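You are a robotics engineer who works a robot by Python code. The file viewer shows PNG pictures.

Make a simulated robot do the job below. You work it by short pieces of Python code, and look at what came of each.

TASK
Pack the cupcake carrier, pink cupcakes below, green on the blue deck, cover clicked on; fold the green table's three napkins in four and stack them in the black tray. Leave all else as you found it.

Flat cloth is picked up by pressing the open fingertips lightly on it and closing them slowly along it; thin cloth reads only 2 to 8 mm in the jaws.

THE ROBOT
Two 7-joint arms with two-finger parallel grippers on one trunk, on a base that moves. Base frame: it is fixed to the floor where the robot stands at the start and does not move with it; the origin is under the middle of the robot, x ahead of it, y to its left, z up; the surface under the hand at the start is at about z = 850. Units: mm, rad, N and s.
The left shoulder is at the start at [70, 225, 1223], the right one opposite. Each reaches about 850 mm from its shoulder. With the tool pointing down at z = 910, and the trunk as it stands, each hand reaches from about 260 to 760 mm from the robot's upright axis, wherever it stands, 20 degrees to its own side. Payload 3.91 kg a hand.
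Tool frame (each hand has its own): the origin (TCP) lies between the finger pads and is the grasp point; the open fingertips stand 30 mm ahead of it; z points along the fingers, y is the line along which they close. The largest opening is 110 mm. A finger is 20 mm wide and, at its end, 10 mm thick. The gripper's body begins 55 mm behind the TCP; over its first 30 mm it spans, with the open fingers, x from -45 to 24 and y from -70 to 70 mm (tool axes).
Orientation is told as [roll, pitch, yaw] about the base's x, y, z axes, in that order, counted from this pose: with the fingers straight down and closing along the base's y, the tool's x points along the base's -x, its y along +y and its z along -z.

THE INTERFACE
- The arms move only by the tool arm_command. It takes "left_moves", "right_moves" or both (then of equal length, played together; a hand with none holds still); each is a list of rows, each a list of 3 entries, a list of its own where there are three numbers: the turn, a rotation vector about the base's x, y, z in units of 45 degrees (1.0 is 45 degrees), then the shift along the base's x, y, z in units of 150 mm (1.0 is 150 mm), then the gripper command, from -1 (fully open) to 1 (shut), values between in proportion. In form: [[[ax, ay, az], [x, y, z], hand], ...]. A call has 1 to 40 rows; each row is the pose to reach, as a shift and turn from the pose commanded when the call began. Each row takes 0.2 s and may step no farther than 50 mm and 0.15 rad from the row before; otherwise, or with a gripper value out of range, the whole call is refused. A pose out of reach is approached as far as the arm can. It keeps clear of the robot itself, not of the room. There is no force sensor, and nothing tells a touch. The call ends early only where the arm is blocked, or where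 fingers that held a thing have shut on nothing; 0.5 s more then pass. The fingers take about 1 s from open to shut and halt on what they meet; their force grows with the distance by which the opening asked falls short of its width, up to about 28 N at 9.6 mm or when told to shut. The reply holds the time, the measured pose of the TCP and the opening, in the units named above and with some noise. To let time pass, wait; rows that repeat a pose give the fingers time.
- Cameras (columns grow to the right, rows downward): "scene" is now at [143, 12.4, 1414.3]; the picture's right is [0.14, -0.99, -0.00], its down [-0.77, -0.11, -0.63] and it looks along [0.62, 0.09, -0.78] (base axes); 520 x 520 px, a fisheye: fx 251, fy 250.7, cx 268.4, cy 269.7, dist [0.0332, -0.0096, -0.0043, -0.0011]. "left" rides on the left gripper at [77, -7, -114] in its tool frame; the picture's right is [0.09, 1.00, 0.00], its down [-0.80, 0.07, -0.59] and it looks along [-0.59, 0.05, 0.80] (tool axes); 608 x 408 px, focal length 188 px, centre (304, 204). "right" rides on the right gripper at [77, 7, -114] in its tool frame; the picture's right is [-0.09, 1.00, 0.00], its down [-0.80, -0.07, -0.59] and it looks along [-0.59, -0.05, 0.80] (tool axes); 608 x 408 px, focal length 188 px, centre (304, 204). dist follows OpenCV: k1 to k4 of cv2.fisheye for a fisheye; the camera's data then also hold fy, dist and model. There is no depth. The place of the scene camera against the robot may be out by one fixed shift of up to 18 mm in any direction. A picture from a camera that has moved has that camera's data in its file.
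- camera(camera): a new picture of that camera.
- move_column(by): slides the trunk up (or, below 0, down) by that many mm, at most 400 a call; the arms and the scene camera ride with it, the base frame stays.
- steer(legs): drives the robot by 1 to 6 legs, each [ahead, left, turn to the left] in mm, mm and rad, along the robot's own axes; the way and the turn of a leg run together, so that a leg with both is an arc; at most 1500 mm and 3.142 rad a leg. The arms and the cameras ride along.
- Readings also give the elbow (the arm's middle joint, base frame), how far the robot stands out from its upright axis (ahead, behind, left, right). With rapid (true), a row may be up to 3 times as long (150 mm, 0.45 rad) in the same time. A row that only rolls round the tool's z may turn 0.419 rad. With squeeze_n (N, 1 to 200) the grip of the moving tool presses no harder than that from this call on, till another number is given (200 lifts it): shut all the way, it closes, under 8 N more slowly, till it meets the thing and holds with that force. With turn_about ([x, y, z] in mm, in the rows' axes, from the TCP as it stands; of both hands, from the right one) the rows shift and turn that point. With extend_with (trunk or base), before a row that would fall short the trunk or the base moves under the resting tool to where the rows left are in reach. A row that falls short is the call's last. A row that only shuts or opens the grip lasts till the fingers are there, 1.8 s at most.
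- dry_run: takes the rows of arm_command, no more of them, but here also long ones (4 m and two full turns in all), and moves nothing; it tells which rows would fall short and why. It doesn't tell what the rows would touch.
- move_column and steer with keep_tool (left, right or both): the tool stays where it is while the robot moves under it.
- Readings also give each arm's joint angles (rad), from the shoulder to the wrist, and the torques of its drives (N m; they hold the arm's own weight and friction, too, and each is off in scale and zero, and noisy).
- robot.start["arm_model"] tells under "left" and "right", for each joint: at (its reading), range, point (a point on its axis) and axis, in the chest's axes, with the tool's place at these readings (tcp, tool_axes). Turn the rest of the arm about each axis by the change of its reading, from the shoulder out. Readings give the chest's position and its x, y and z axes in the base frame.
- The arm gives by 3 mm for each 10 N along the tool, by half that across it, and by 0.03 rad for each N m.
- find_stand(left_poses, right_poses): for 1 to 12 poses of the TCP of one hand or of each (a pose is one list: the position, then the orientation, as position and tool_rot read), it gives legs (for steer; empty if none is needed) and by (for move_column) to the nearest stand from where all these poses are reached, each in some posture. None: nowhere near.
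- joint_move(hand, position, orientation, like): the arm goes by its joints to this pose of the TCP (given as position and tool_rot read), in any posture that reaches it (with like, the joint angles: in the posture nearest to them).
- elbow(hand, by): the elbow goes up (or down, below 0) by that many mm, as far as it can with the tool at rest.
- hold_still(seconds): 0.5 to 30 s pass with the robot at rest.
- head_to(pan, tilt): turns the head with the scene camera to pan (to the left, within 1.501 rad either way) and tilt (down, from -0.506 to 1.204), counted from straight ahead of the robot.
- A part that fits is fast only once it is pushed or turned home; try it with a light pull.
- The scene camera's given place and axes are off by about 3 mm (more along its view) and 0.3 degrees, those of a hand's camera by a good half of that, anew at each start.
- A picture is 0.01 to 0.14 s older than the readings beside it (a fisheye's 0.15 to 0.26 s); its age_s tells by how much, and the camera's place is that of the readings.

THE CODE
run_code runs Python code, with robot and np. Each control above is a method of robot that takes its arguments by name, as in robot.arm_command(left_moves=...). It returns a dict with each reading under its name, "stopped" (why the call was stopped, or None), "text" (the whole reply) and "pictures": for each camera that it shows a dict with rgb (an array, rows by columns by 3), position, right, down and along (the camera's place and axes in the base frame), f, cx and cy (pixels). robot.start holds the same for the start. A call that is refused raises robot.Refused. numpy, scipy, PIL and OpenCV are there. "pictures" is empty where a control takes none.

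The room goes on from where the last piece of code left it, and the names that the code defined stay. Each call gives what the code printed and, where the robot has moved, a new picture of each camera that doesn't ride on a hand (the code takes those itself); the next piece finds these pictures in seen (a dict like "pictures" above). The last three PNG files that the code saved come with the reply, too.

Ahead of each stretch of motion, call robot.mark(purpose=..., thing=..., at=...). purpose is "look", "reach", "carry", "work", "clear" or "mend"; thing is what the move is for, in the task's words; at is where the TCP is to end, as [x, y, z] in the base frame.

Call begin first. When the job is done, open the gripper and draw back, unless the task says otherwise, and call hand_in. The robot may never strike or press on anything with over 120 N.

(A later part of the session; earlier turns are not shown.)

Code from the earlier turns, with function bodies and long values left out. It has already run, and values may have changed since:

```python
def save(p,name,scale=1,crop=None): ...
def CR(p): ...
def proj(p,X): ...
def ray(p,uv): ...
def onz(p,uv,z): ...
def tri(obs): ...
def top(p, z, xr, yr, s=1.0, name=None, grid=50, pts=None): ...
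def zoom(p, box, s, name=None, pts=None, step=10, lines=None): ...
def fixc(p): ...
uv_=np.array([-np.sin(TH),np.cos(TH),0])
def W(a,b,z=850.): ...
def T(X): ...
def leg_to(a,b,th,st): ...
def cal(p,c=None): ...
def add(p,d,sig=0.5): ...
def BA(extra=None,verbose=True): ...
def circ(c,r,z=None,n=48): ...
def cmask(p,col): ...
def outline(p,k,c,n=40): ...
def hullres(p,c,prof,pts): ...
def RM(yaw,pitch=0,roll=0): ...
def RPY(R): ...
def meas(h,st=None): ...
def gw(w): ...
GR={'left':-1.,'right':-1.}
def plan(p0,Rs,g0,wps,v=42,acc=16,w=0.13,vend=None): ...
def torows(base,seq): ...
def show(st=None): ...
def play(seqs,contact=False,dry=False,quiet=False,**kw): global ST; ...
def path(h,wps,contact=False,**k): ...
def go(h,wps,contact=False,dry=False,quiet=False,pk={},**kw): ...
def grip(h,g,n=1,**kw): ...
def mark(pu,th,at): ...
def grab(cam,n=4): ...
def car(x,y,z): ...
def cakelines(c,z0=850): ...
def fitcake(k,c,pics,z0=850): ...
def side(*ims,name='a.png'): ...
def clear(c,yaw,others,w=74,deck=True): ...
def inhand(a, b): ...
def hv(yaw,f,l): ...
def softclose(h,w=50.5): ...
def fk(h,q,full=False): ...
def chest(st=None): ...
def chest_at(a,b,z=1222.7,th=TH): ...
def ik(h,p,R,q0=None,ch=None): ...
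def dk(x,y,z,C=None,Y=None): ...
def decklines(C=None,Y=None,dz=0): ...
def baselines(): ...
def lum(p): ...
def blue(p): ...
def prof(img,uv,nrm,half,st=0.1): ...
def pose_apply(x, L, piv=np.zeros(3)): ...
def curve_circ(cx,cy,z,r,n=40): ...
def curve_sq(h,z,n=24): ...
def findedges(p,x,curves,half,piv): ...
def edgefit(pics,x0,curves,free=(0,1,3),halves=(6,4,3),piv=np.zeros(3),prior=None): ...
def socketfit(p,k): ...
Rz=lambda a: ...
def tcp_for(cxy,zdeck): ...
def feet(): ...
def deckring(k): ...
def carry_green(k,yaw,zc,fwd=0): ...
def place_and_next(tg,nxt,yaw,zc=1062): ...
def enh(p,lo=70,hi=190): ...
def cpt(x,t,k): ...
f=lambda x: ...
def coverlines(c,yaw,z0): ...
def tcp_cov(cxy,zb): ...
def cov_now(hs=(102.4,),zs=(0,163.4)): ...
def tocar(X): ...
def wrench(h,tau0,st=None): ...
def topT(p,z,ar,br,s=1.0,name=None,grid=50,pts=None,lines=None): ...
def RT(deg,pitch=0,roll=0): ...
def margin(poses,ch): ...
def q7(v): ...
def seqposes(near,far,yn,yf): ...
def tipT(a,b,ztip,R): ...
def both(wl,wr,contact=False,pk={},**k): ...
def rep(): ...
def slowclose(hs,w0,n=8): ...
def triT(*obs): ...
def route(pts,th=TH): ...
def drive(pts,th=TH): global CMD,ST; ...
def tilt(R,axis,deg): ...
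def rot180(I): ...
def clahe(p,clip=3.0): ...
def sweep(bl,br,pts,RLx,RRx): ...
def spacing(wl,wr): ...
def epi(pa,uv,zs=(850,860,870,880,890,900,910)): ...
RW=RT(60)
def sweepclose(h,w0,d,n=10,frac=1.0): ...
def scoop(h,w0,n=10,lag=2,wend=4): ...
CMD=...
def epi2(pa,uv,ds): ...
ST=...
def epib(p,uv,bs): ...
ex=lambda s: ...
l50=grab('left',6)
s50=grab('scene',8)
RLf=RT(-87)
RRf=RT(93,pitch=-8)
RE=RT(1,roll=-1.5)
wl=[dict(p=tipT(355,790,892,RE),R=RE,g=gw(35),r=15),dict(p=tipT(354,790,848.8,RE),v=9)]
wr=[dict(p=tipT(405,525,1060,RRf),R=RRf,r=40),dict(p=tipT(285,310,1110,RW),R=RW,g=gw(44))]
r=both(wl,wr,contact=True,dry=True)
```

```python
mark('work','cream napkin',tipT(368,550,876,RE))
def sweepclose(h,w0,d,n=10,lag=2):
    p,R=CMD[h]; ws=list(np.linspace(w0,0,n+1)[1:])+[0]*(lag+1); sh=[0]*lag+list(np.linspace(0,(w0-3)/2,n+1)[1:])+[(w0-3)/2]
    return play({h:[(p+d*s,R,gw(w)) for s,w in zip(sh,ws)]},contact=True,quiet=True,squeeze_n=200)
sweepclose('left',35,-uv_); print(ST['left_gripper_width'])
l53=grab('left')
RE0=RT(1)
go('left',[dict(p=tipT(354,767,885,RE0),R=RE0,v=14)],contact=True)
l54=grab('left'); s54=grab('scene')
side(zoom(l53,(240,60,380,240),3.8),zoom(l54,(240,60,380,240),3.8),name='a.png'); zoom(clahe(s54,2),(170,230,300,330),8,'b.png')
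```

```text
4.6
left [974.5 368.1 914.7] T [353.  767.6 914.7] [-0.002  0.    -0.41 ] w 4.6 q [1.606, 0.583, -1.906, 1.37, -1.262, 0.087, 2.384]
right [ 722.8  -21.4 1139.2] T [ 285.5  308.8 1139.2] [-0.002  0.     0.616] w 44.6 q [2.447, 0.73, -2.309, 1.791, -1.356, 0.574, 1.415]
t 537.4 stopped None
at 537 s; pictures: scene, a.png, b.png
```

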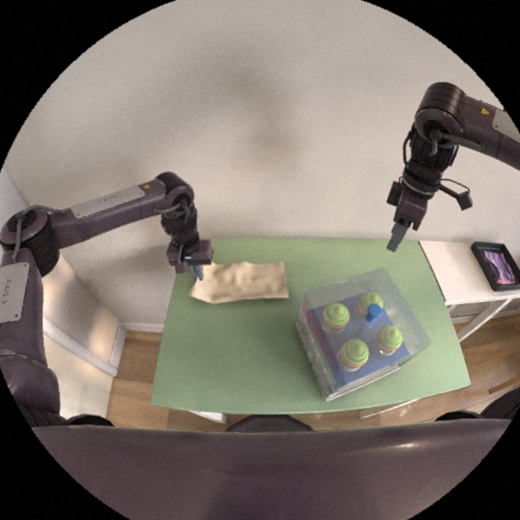

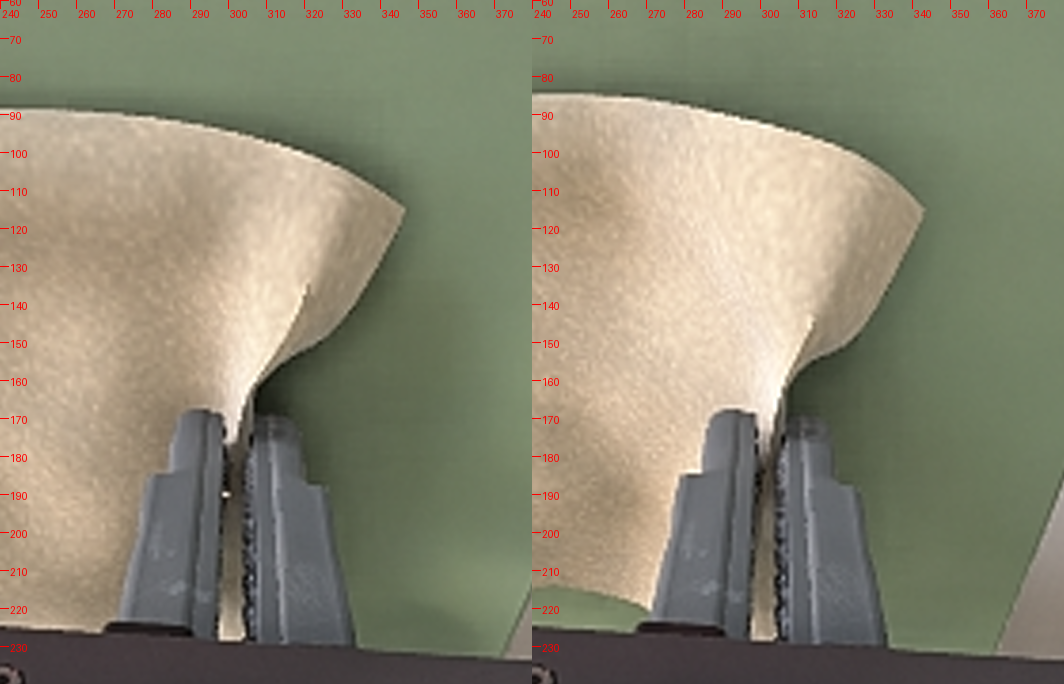

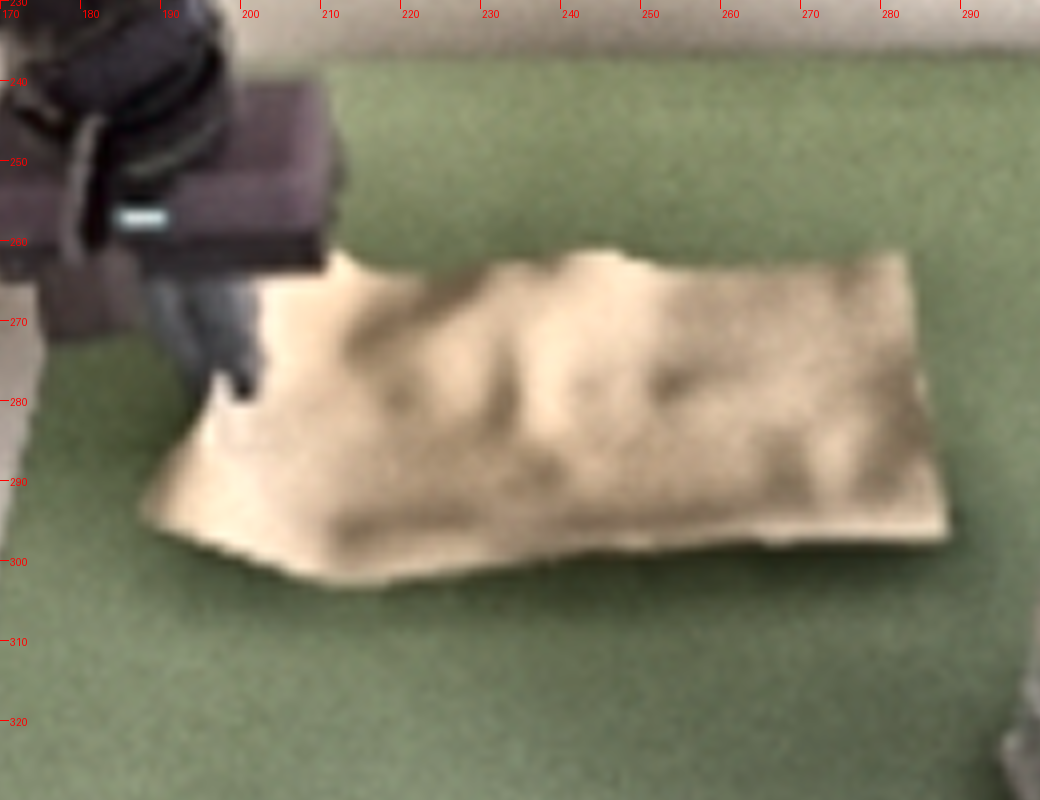

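```python
RE4=RT(5)
wp=[dict(p=tipT(356,725,945,RE0),v=22,r=40),dict(p=tipT(361,645,955,RT(3)),R=RT(3),v=22,r=40),dict(p=tipT(366,582,912,RE4),R=RE4,v=20,r=30),dict(p=tipT(367,553,880,RE4),v=14)]
r=go('left',wp,contact=True,dry=True)
if 'every row' in r['text']:
    mark('work','cream napkin',wp[-1]['p'])
    go('left',wp,contact=True)
    l55=grab('left'); s55=grab('scene')
    zoom(l55,(220,60,460,240),4,'a.png'); zoom(clahe(s55,2),(210,230,320,330),8,'b.png'); topT(l55,857,(260,470),(480,700),4,'c.png')
```

```text
16 rows; every row is in reach
left [897.9 167.6 909.2] T [366.4 553.4 909.2] [-0.004 -0.002 -0.34 ] w 4.6 q [1.606, -0.052, -2.016, 0.963, -1.208, 0.276, 2.716]
right [ 722.4  -22.  1139. ] T [ 285.3  308.1 1139. ] [-0.002  0.     0.616] w 44.6 q [2.449, 0.728, -2.307, 1.791, -1.358, 0.576, 1.415]
t 541.7 stopped None
at 542 s; pictures: scene, a.png, b.png, c.png
```

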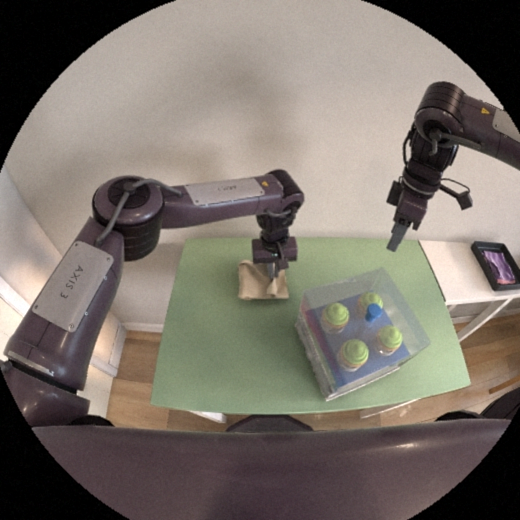

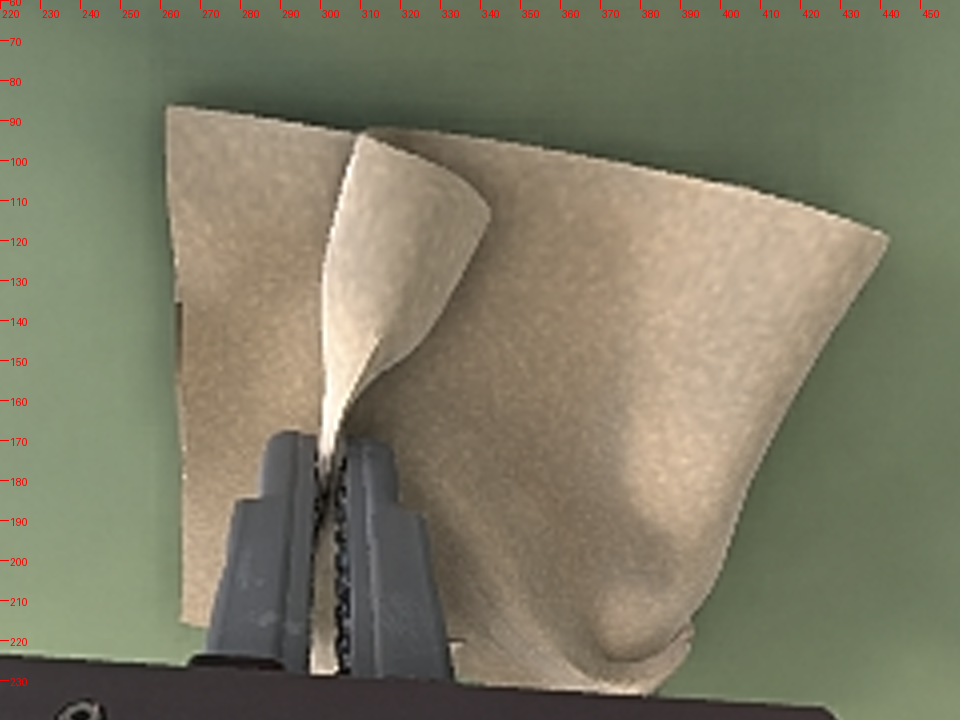

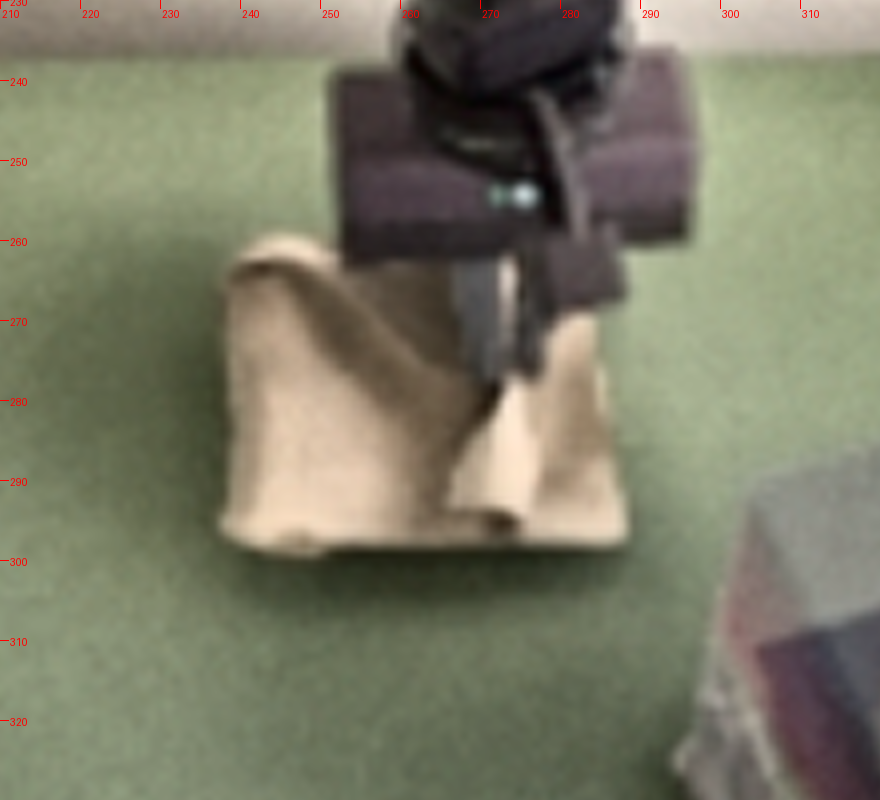

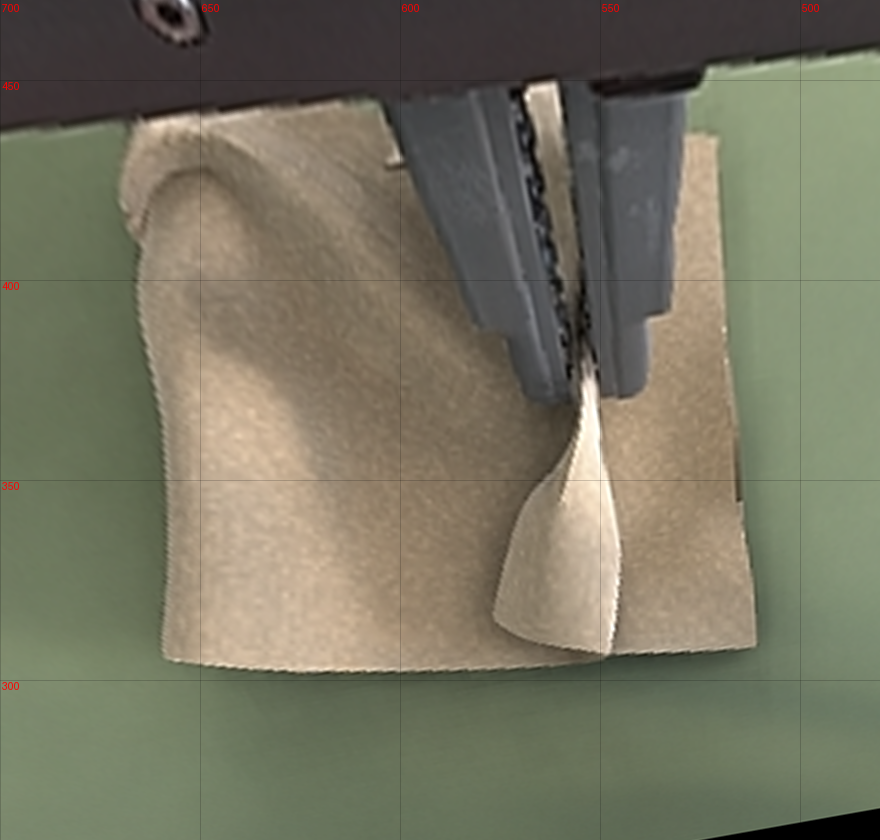

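```python
mark('clear','cream napkin',tipT(367,575,940,RE4))
go('left',[dict(p=tipT(367,548,880,RE4),g=gw(46),v=6)],contact=True,quiet=True)
grip('left',gw(46),1,quiet=True)
go('left',[dict(p=tipT(367,552,915,RE4),v=20,r=15),dict(p=tipT(367,580,942,RE4),v=20)],contact=True)
l56=grab('left'); s56=grab('scene')
zoom(l56,(200,60,420,240),4.5,'a.png'); zoom(clahe(s56,2),(210,230,320,330),8,'b.png')
```

```text
left [909.4 192.3 972.1] T [366.6 580.6 972.1] [ 0.     0.    -0.342] w 46.2 q [1.721, 0.065, -1.937, 1.103, -1.312, 0.29, 2.705]
right [ 722.5  -22.2 1139. ] T [ 285.5  307.9 1139. ] [-0.002  0.     0.616] w 44.6 q [2.449, 0.73, -2.307, 1.791, -1.358, 0.574, 1.414]
t 544.6 stopped None
at 545 s; pictures: scene, a.png, b.png
```

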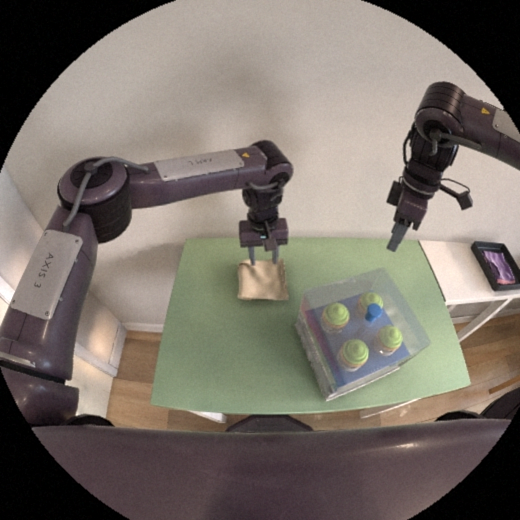

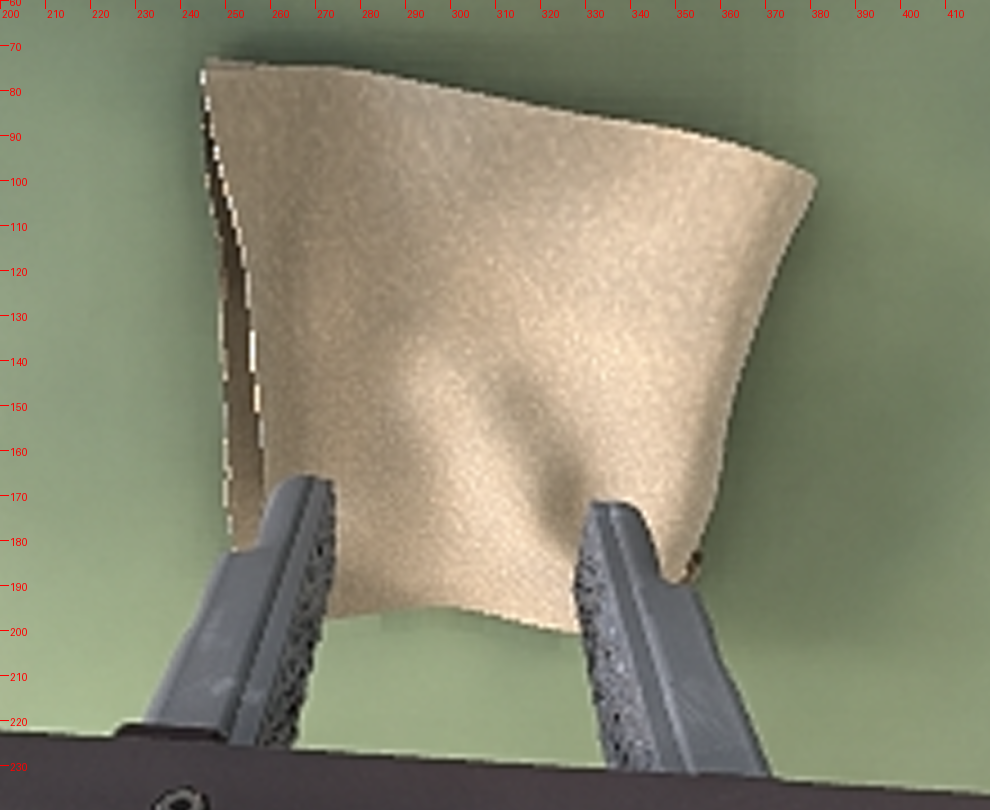

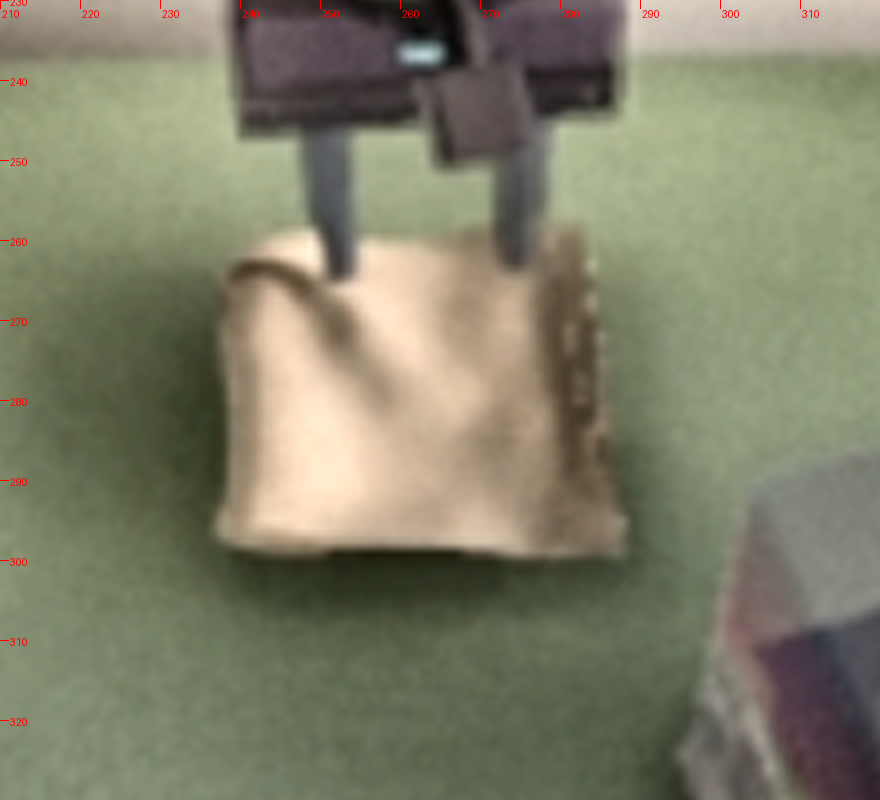

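```python
print(triT((l56,(381.5,100)),(l55,(442.5,119.5))),triT((l56,(381.5,100)),(l55,(442.5,119.5)),(s56,(237,296))))
print(triT((l56,(355,184)),(l55,(393,217))),triT((l56,(245,76)),(s56,(288,296))))
side(topT(l56,862,(270,470),(490,700),2.6),topT(l55,862,(270,470),(490,700),2.6),name='a.png'); topT(s56,862,(270,470),(490,700),3,'b.png')
```

```text
(array([305., 651., 868.]), [0.0, 0.0]) (array([305., 652., 870.]), [1.3, 2.1, 1.1])
(array([403., 658., 869.]), [0.5, 0.6]) (array([308., 514., 869.]), [0.5, 0.2])
at 545 s; pictures: a.png, b.png
```

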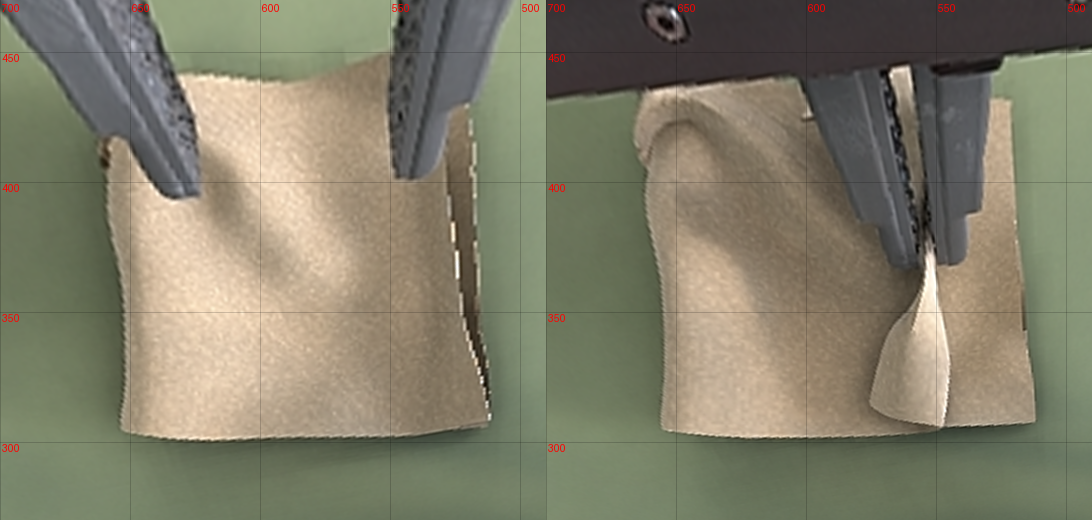

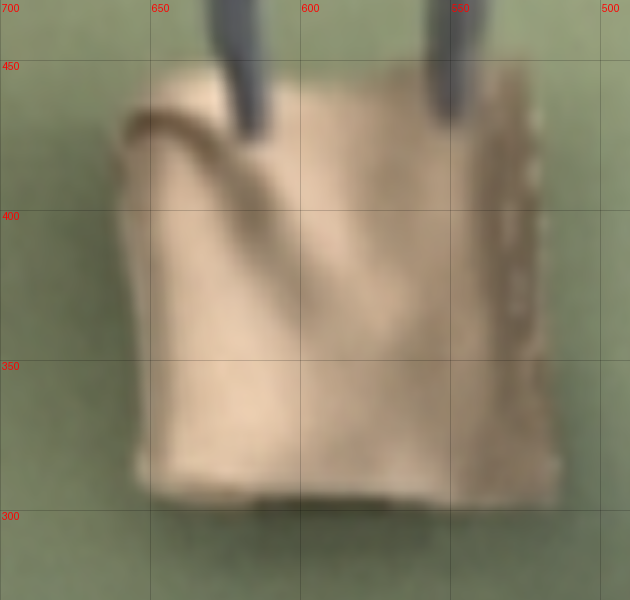

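```python
RS=RT(4,roll=-15)
wp=[dict(p=tipT(367,644,910,RS),R=RS,g=gw(40),r=20,v=30),dict(p=tipT(367,643,857.1,RS),v=10)]
r=go('left',wp,contact=True,dry=True)
if 'every row' in r['text']:
    mark('reach','cream napkin',wp[-1]['p'])
    go('left',wp,contact=True,quiet=True); rep()
    l57=grab('left')
    mark('carry','cream napkin',tipT(367,600,1000,RE4))
    scoop('left',40,wend=5); print(ST['left_gripper_width'])
    l58=grab('left')
    go('left',[dict(p=tipT(367,621,897,RT(4,roll=-8)),R=RT(4,roll=-8),v=14)],contact=True)
    l59=grab('left'); s59=grab('scene')
    side(*[zoom(x,(230,60,350,240),3.2) for x in (l57,l58,l59)],name='a.png'); zoom(clahe(s59,2),(210,230,320,330),8,'b.png')
```

```text
11 rows; every row is in reach
left tip [366.  643.8 857.6] cmd [367.  643.  857.1] w 40.3 F [-9.5  2.3  9.7] [-0.255  0.002 -0.358]
right tip [ 285.4  308.5 1109.2] cmd [ 285.  310. 1110.] w 44.6 F [  7.7  16.6 -10. ] [-0.002  0.     0.616]
6.6
left [927.4 234.2 927.1] T [365.6 626.2 927.1] [-0.14   0.    -0.358] w 2.3 q [1.641, 0.3, -1.934, 1.267, -1.134, 0.229, 2.644]
right [ 722.6  -21.9 1139.3] T [ 285.5  308.2 1139.3] [-0.002  0.     0.616] w 44.6 q [2.45, 0.728, -2.307, 1.789, -1.361, 0.579, 1.412]
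t 551.7 stopped None
at 552 s; pictures: scene, a.png, b.png
```

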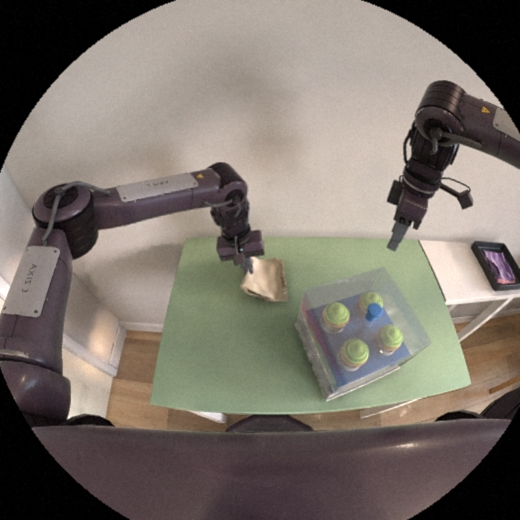

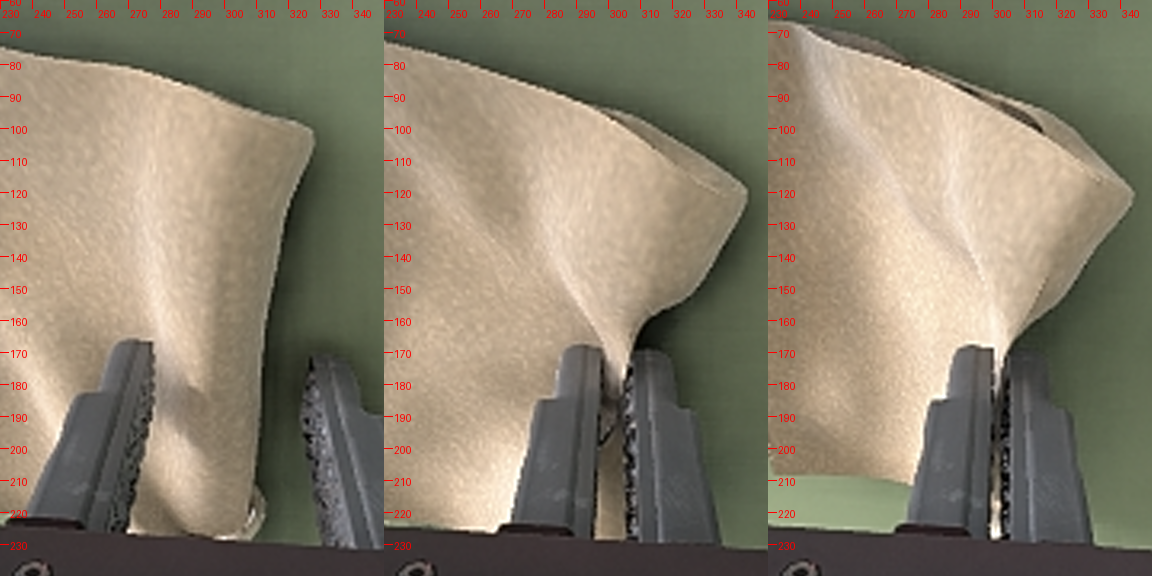

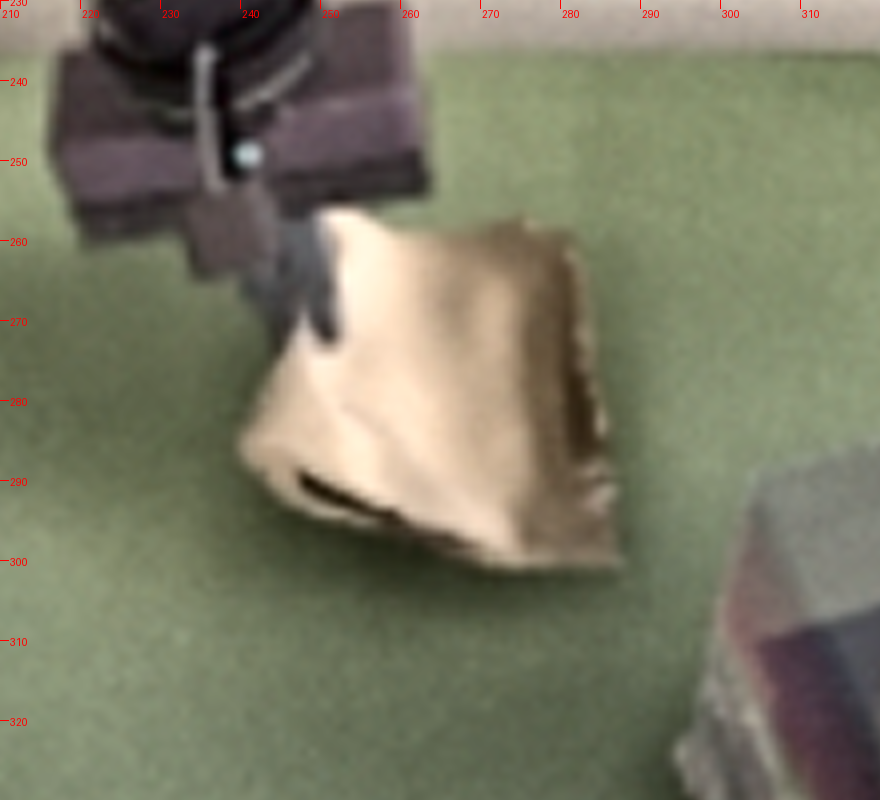

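```python
go('left',[dict(p=tipT(367,603,950,RE4),R=RE4,v=16,r=20),dict(p=tipT(367,595,1000,RE4),v=16)],contact=True)
l60=grab('left',2); s60=grab('scene',4); r60=grab('right',2)
zoom(l60,(230,50,390,240),5,'a.png'); zoom(clahe(s60,2),(210,210,310,320),9,'b.png'); save(r60,'c.png',1.6)
```

```text
left [ 915.5  206.1 1030. ] T [ 366.5  595.7 1030. ] [ 0.002  0.002 -0.34 ] w 2.3 q [1.902, 0.098, -2.025, 1.199, -1.297, 0.456, 2.747]
right [ 722.5  -22.  1139.2] T [ 285.4  308.1 1139.2] [-0.002  0.     0.618] w 44.6 q [2.45, 0.728, -2.307, 1.789, -1.36, 0.578, 1.414]
t 554.0 stopped None
at 555 s; pictures: scene, a.png, b.png, c.png
```

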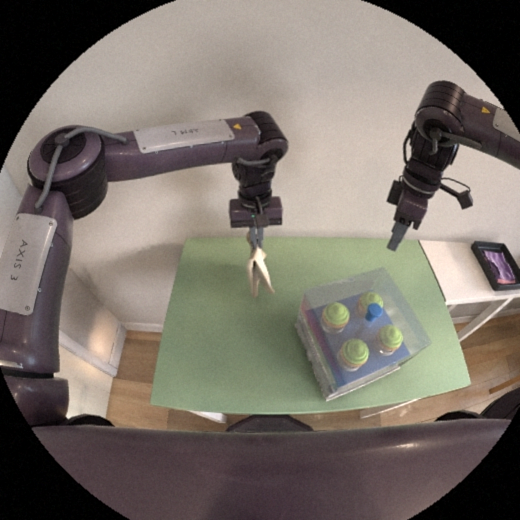

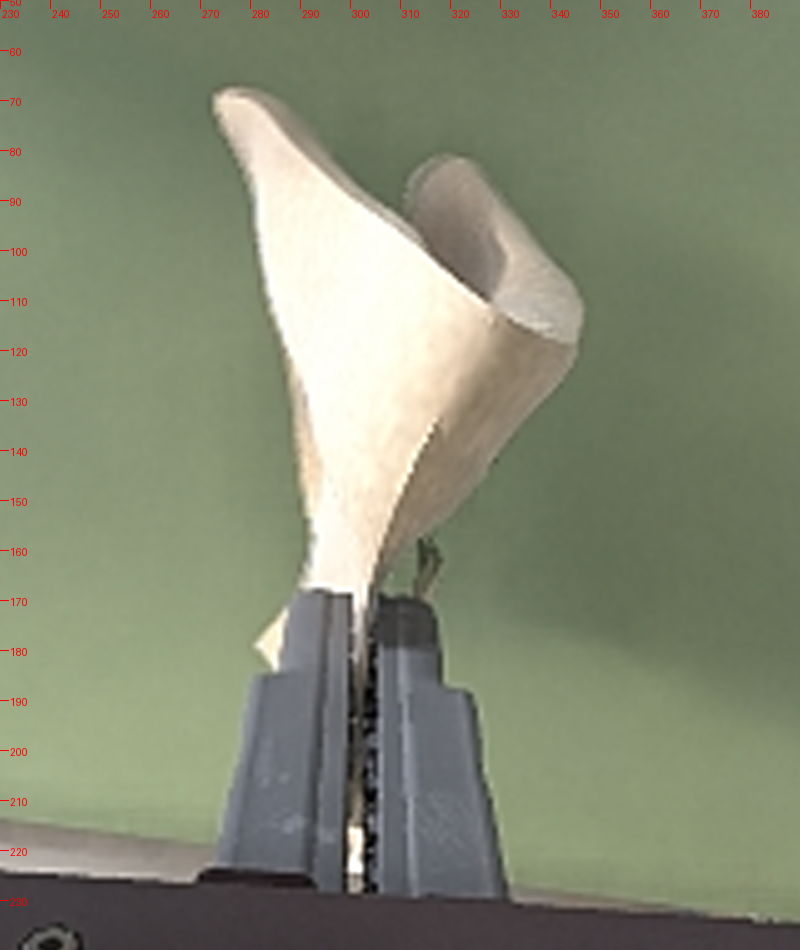

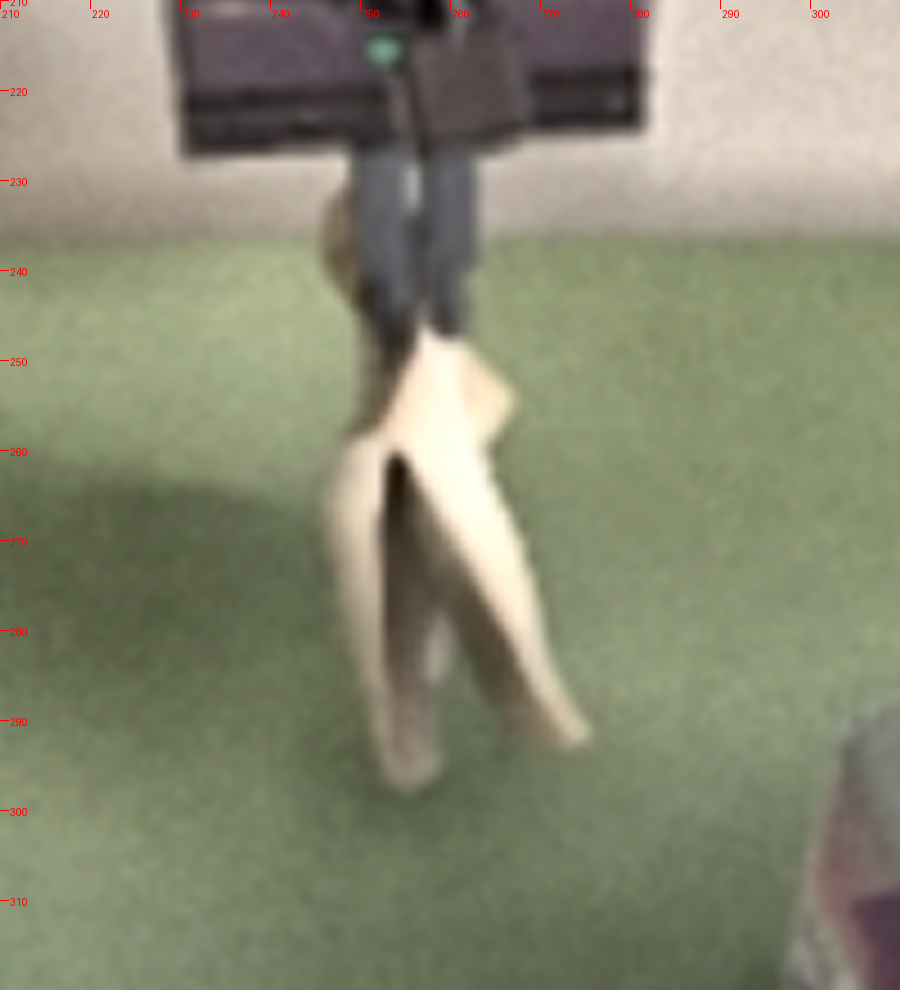

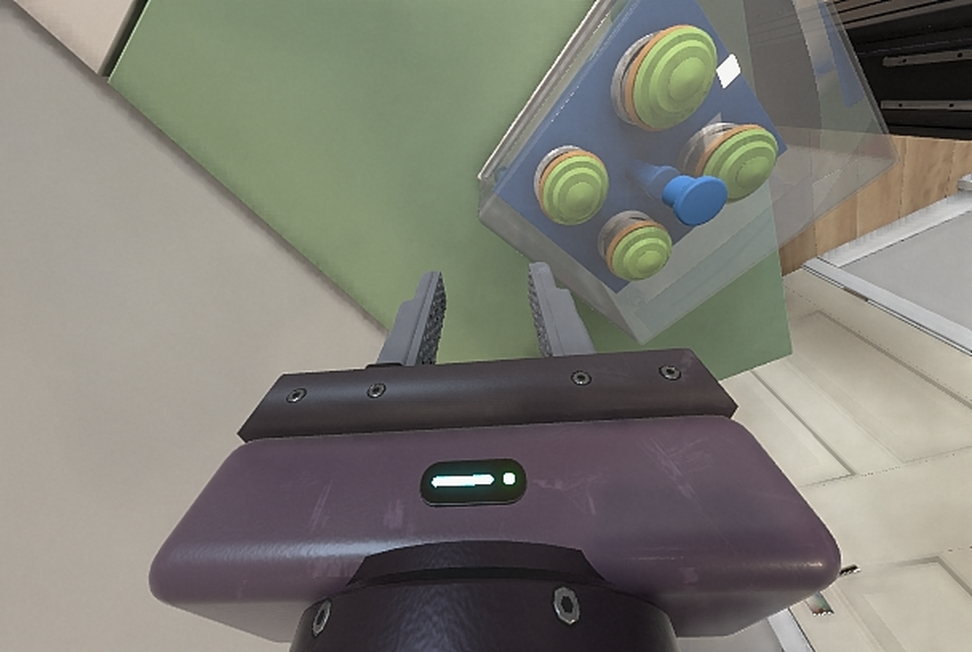

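```python
RC=RT(-5,pitch=-5)
wp=[dict(p=tipT(360,610,1190,RC),R=RC,v=30)]
r=go('left',wp,contact=True,dry=True)
if 'every row' in r['text']:
    mark('carry','cream napkin',tipT(415,-445,1050,RE0))
    go('left',wp,contact=True,quiet=True)
    drive([(-288,330),(-288,-120),(-135,-470)])
    ST=robot.hold_still(seconds=0.6); CMD={h:meas(h) for h in GR}; rep()
    l61=grab('left',2); s61=grab('scene',4)
    zoom(l61,(200,30,440,240),4,'a.png'); zoom(clahe(s61,2),(180,150,320,330),5.5,'b.png')
```

```text
9 rows; every row is in reach
stopped None [-131. -473.    0.] 0.3
left [ 542.7 -746.  1220. ] T [ 422.1 -425.3 1220. ] [ 0.003 -0.087 -0.511] w 2.3 q [2.402, 0.072, -2.201, 1.276, -1.276, 0.862, 2.576]
right [ 353.4 -992.4 1139.1] T [ 352.  -728.  1139.1] [ 0.    -0.002  0.62 ] w 44.6 q [2.449, 0.728, -2.307, 1.789, -1.358, 0.578, 1.414]
t 565.1 stopped None
left tip [ 424.6 -425.  1190.1] cmd [ 424.6 -425.  1190.1] w 2.3 F [-0.1  1.4 -0.7] [ 0.003 -0.087 -0.511]
right tip [ 352.  -727.6 1109.1] cmd [ 352.  -727.6 1109.1] w 44.6 F [ 7.5 17.4 -9.6] [-0.002  0.     0.62 ]
at 566 s; pictures: scene, a.png, b.png
```

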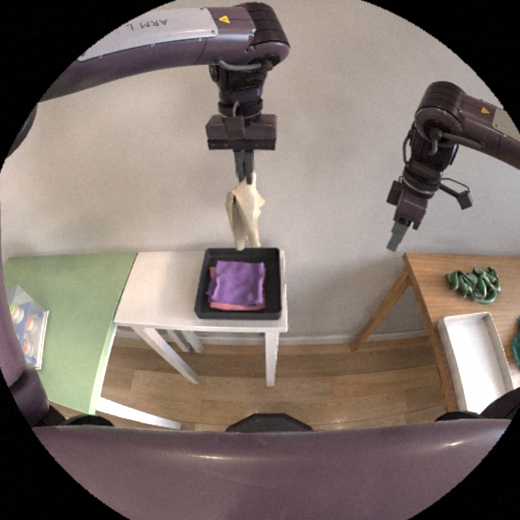

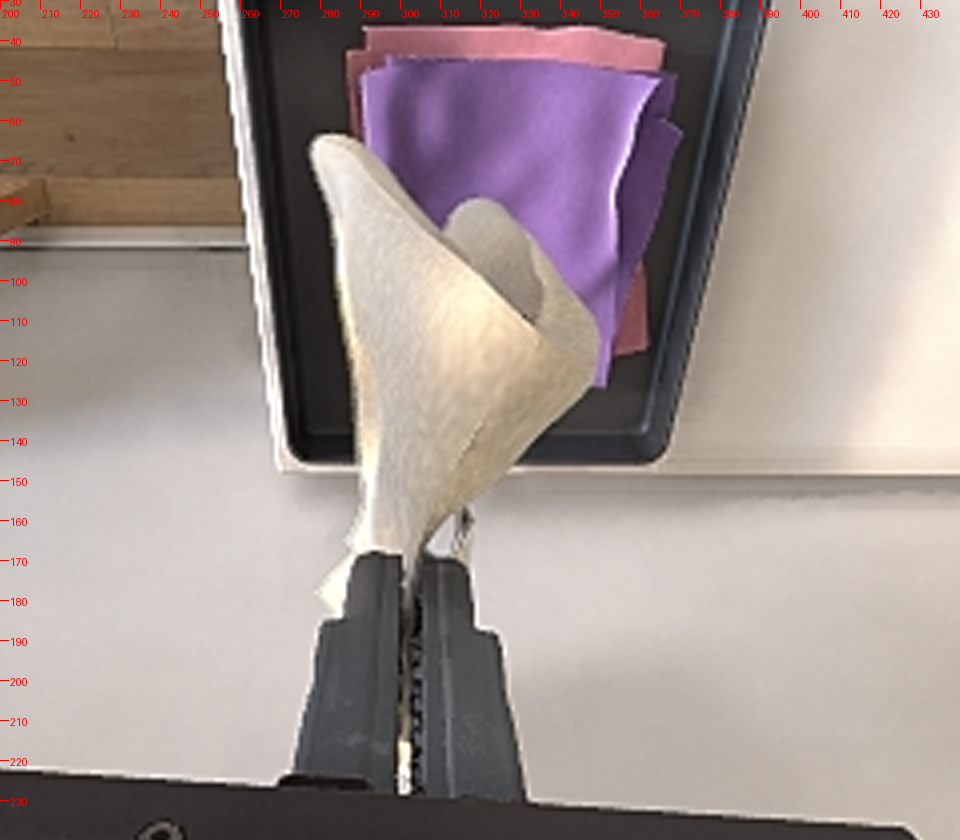

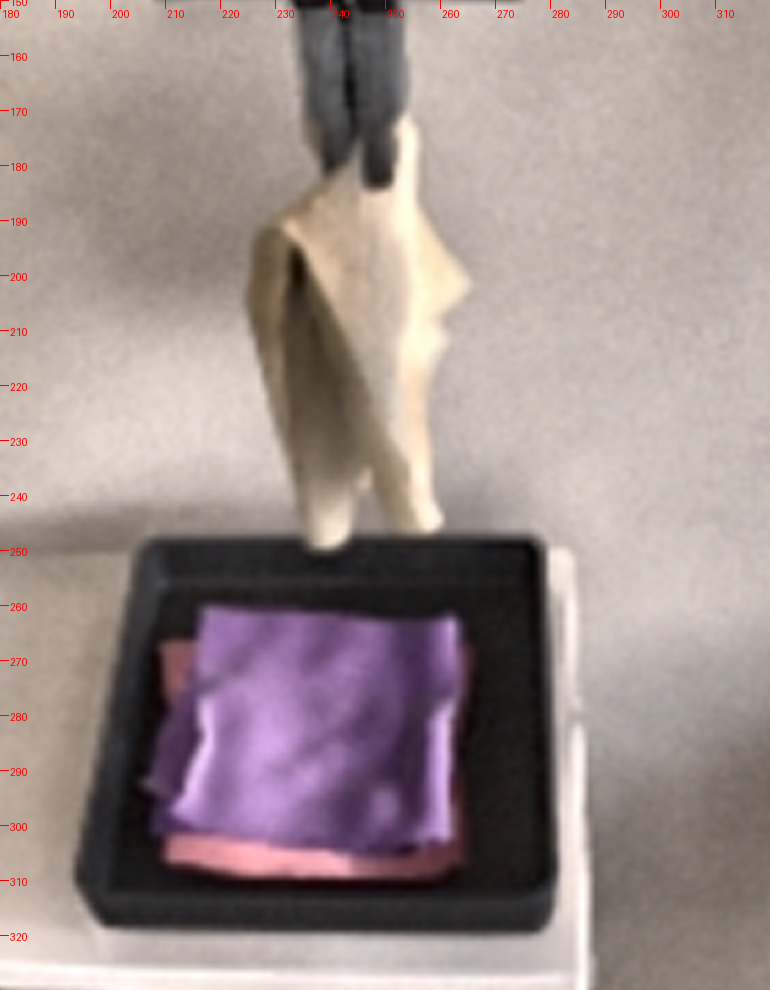

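```python
for n,a_,b_ in [('near R',(281,64),(258,246.5)),('near L',(319,80),(239,249.5)),('top near',(349,122),(231,191)),('far',(279,178),(265.5,201)),('purple NR',(290.5,48),(262.5,303)),('purple NL',(364.5,49),(211,298.5)),('purple FL',(351.5,126),(216.5,260))]:
    print(n,triT((l61,a_),(s61,b_)))
```

```text
near R (array([ 355., -448., 1084.]), [0.8, 0.4])
near L (array([ 373., -406., 1056.]), [0.7, 0.4])
top near (array([ 373., -400., 1206.]), [6.1, 2.2])
far (array([ 487., -460., 1099.]), [0.3, 0.2])
purple NR (array([ 350., -451.,  872.]), [0.2, 0.1])
purple NL (array([ 349., -317.,  892.]), [0.4, 0.3])
purple FL (array([ 485., -315.,  889.]), [0.8, 0.6])
at 566 s; pictures: none, as the robot has not moved
```

```python
RZ=RT(0); RZe=RT(0,roll=-12)
wp=[dict(p=tipT(421,-468,1035,RZ),R=RZ,v=26,r=12),dict(p=tipT(421,-462,1010,RZ),v=12,r=12),dict(p=tipT(421,-425,990,RZ),v=14,r=20),dict(p=tipT(420,-372,935,RZe),R=RZe,v=15,r=25),dict(p=tipT(420,-340,900,RZe),v=11)]
r=go('left',wp,contact=True,dry=True)
if 'every row' in r['text']:
    mark('carry','cream napkin',wp[-1]['p'])
    go('left',wp,contact=True)
    l62=grab('left',2); s62=grab('scene',4)
    zoom(l62,(130,40,400,240),3.7,'a.png'); zoom(clahe(s62,2),(180,225,300,330),8,'b.png')
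```

```text
25 rows; every row is in reach
left [ 579.  -661.3  929.3] T [ 420.  -333.1  929.3] [-0.208  0.002 -0.428] w 2.3 q [1.751, 0.522, -2.103, 1.443, -0.974, 0.33, 2.538]
right [ 353.9 -991.1 1139.4] T [ 351.9 -726.6 1139.4] [-0.002  0.     0.62 ] w 44.6 q [2.449, 0.728, -2.307, 1.789, -1.36, 0.578, 1.414]
t 572.8 stopped None
at 573 s; pictures: scene, a.png, b.png
```

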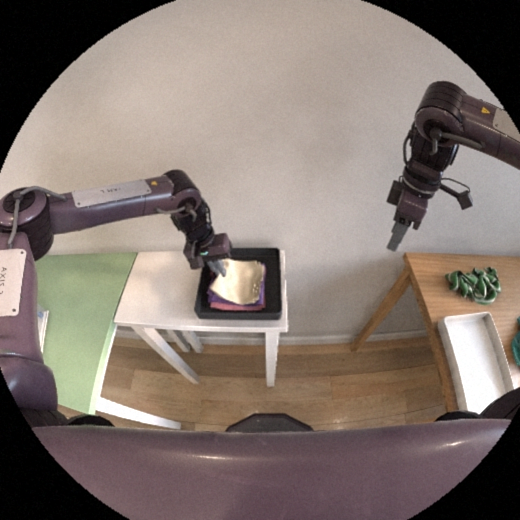

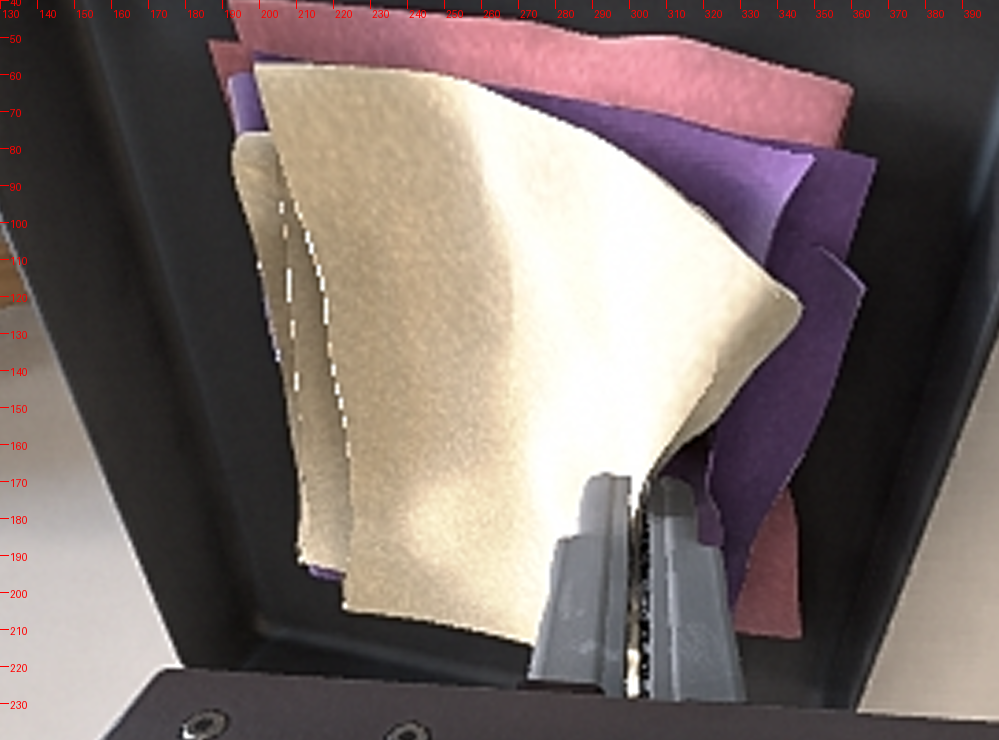

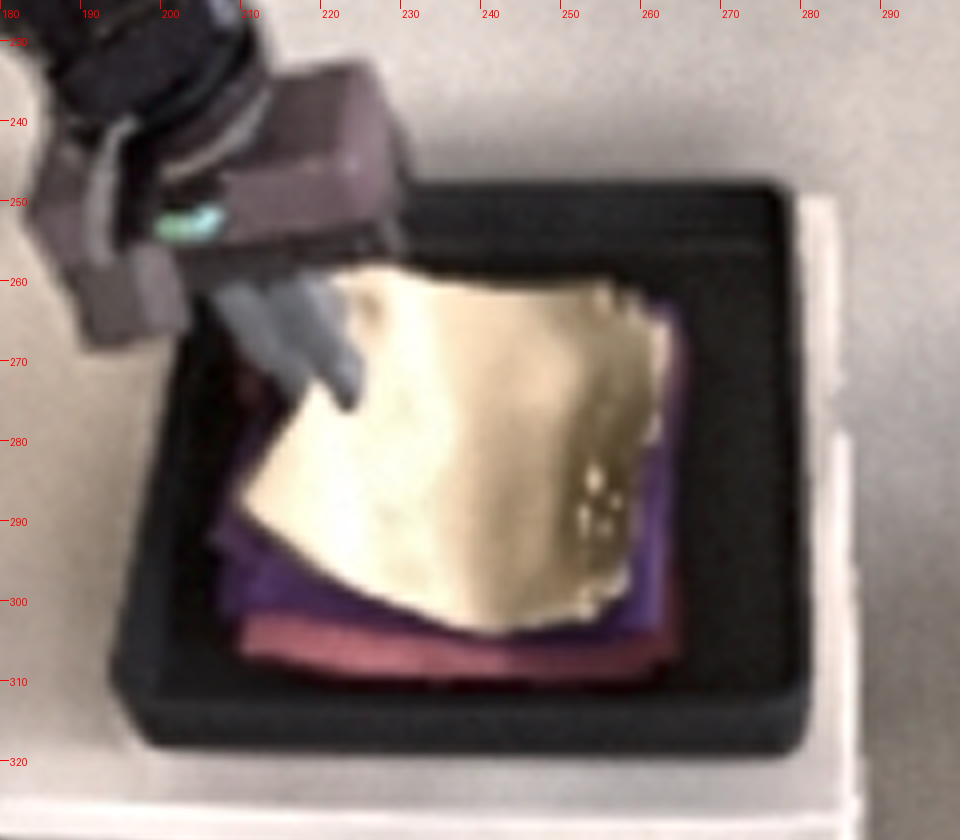

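```python
mark('clear','cream napkin',tipT(410,-375,990,RZ))
go('left',[dict(p=tipT(420,-335,903,RZe),g=gw(44),v=6)],contact=True,quiet=True)
grip('left',gw(44),1,quiet=True)
go('left',[dict(p=tipT(420,-330,945,RZe),R=RZe,v=18,r=20),dict(p=tipT(412,-370,992,RZ),R=RZ,v=24)],contact=True)
l63=grab('left',4); s63=grab('scene',6)
zoom(l63,(170,40,400,240),4.3,'a.png'); zoom(clahe(s63,2),(180,225,300,330),8,'b.png')
```

```text
left [ 556.9 -691.3 1021.5] T [ 412.3 -369.6 1021.5] [-0.002  0.002 -0.428] w 44.2 q [1.957, 0.323, -2.082, 1.452, -1.229, 0.405, 2.672]
right [ 353.7 -991.6 1139.3] T [ 351.9 -727.1 1139.3] [-0.002  0.     0.62 ] w 44.6 q [2.449, 0.73, -2.307, 1.791, -1.358, 0.576, 1.414]
t 576.7 stopped None
at 577 s; pictures: scene, a.png, b.png
```

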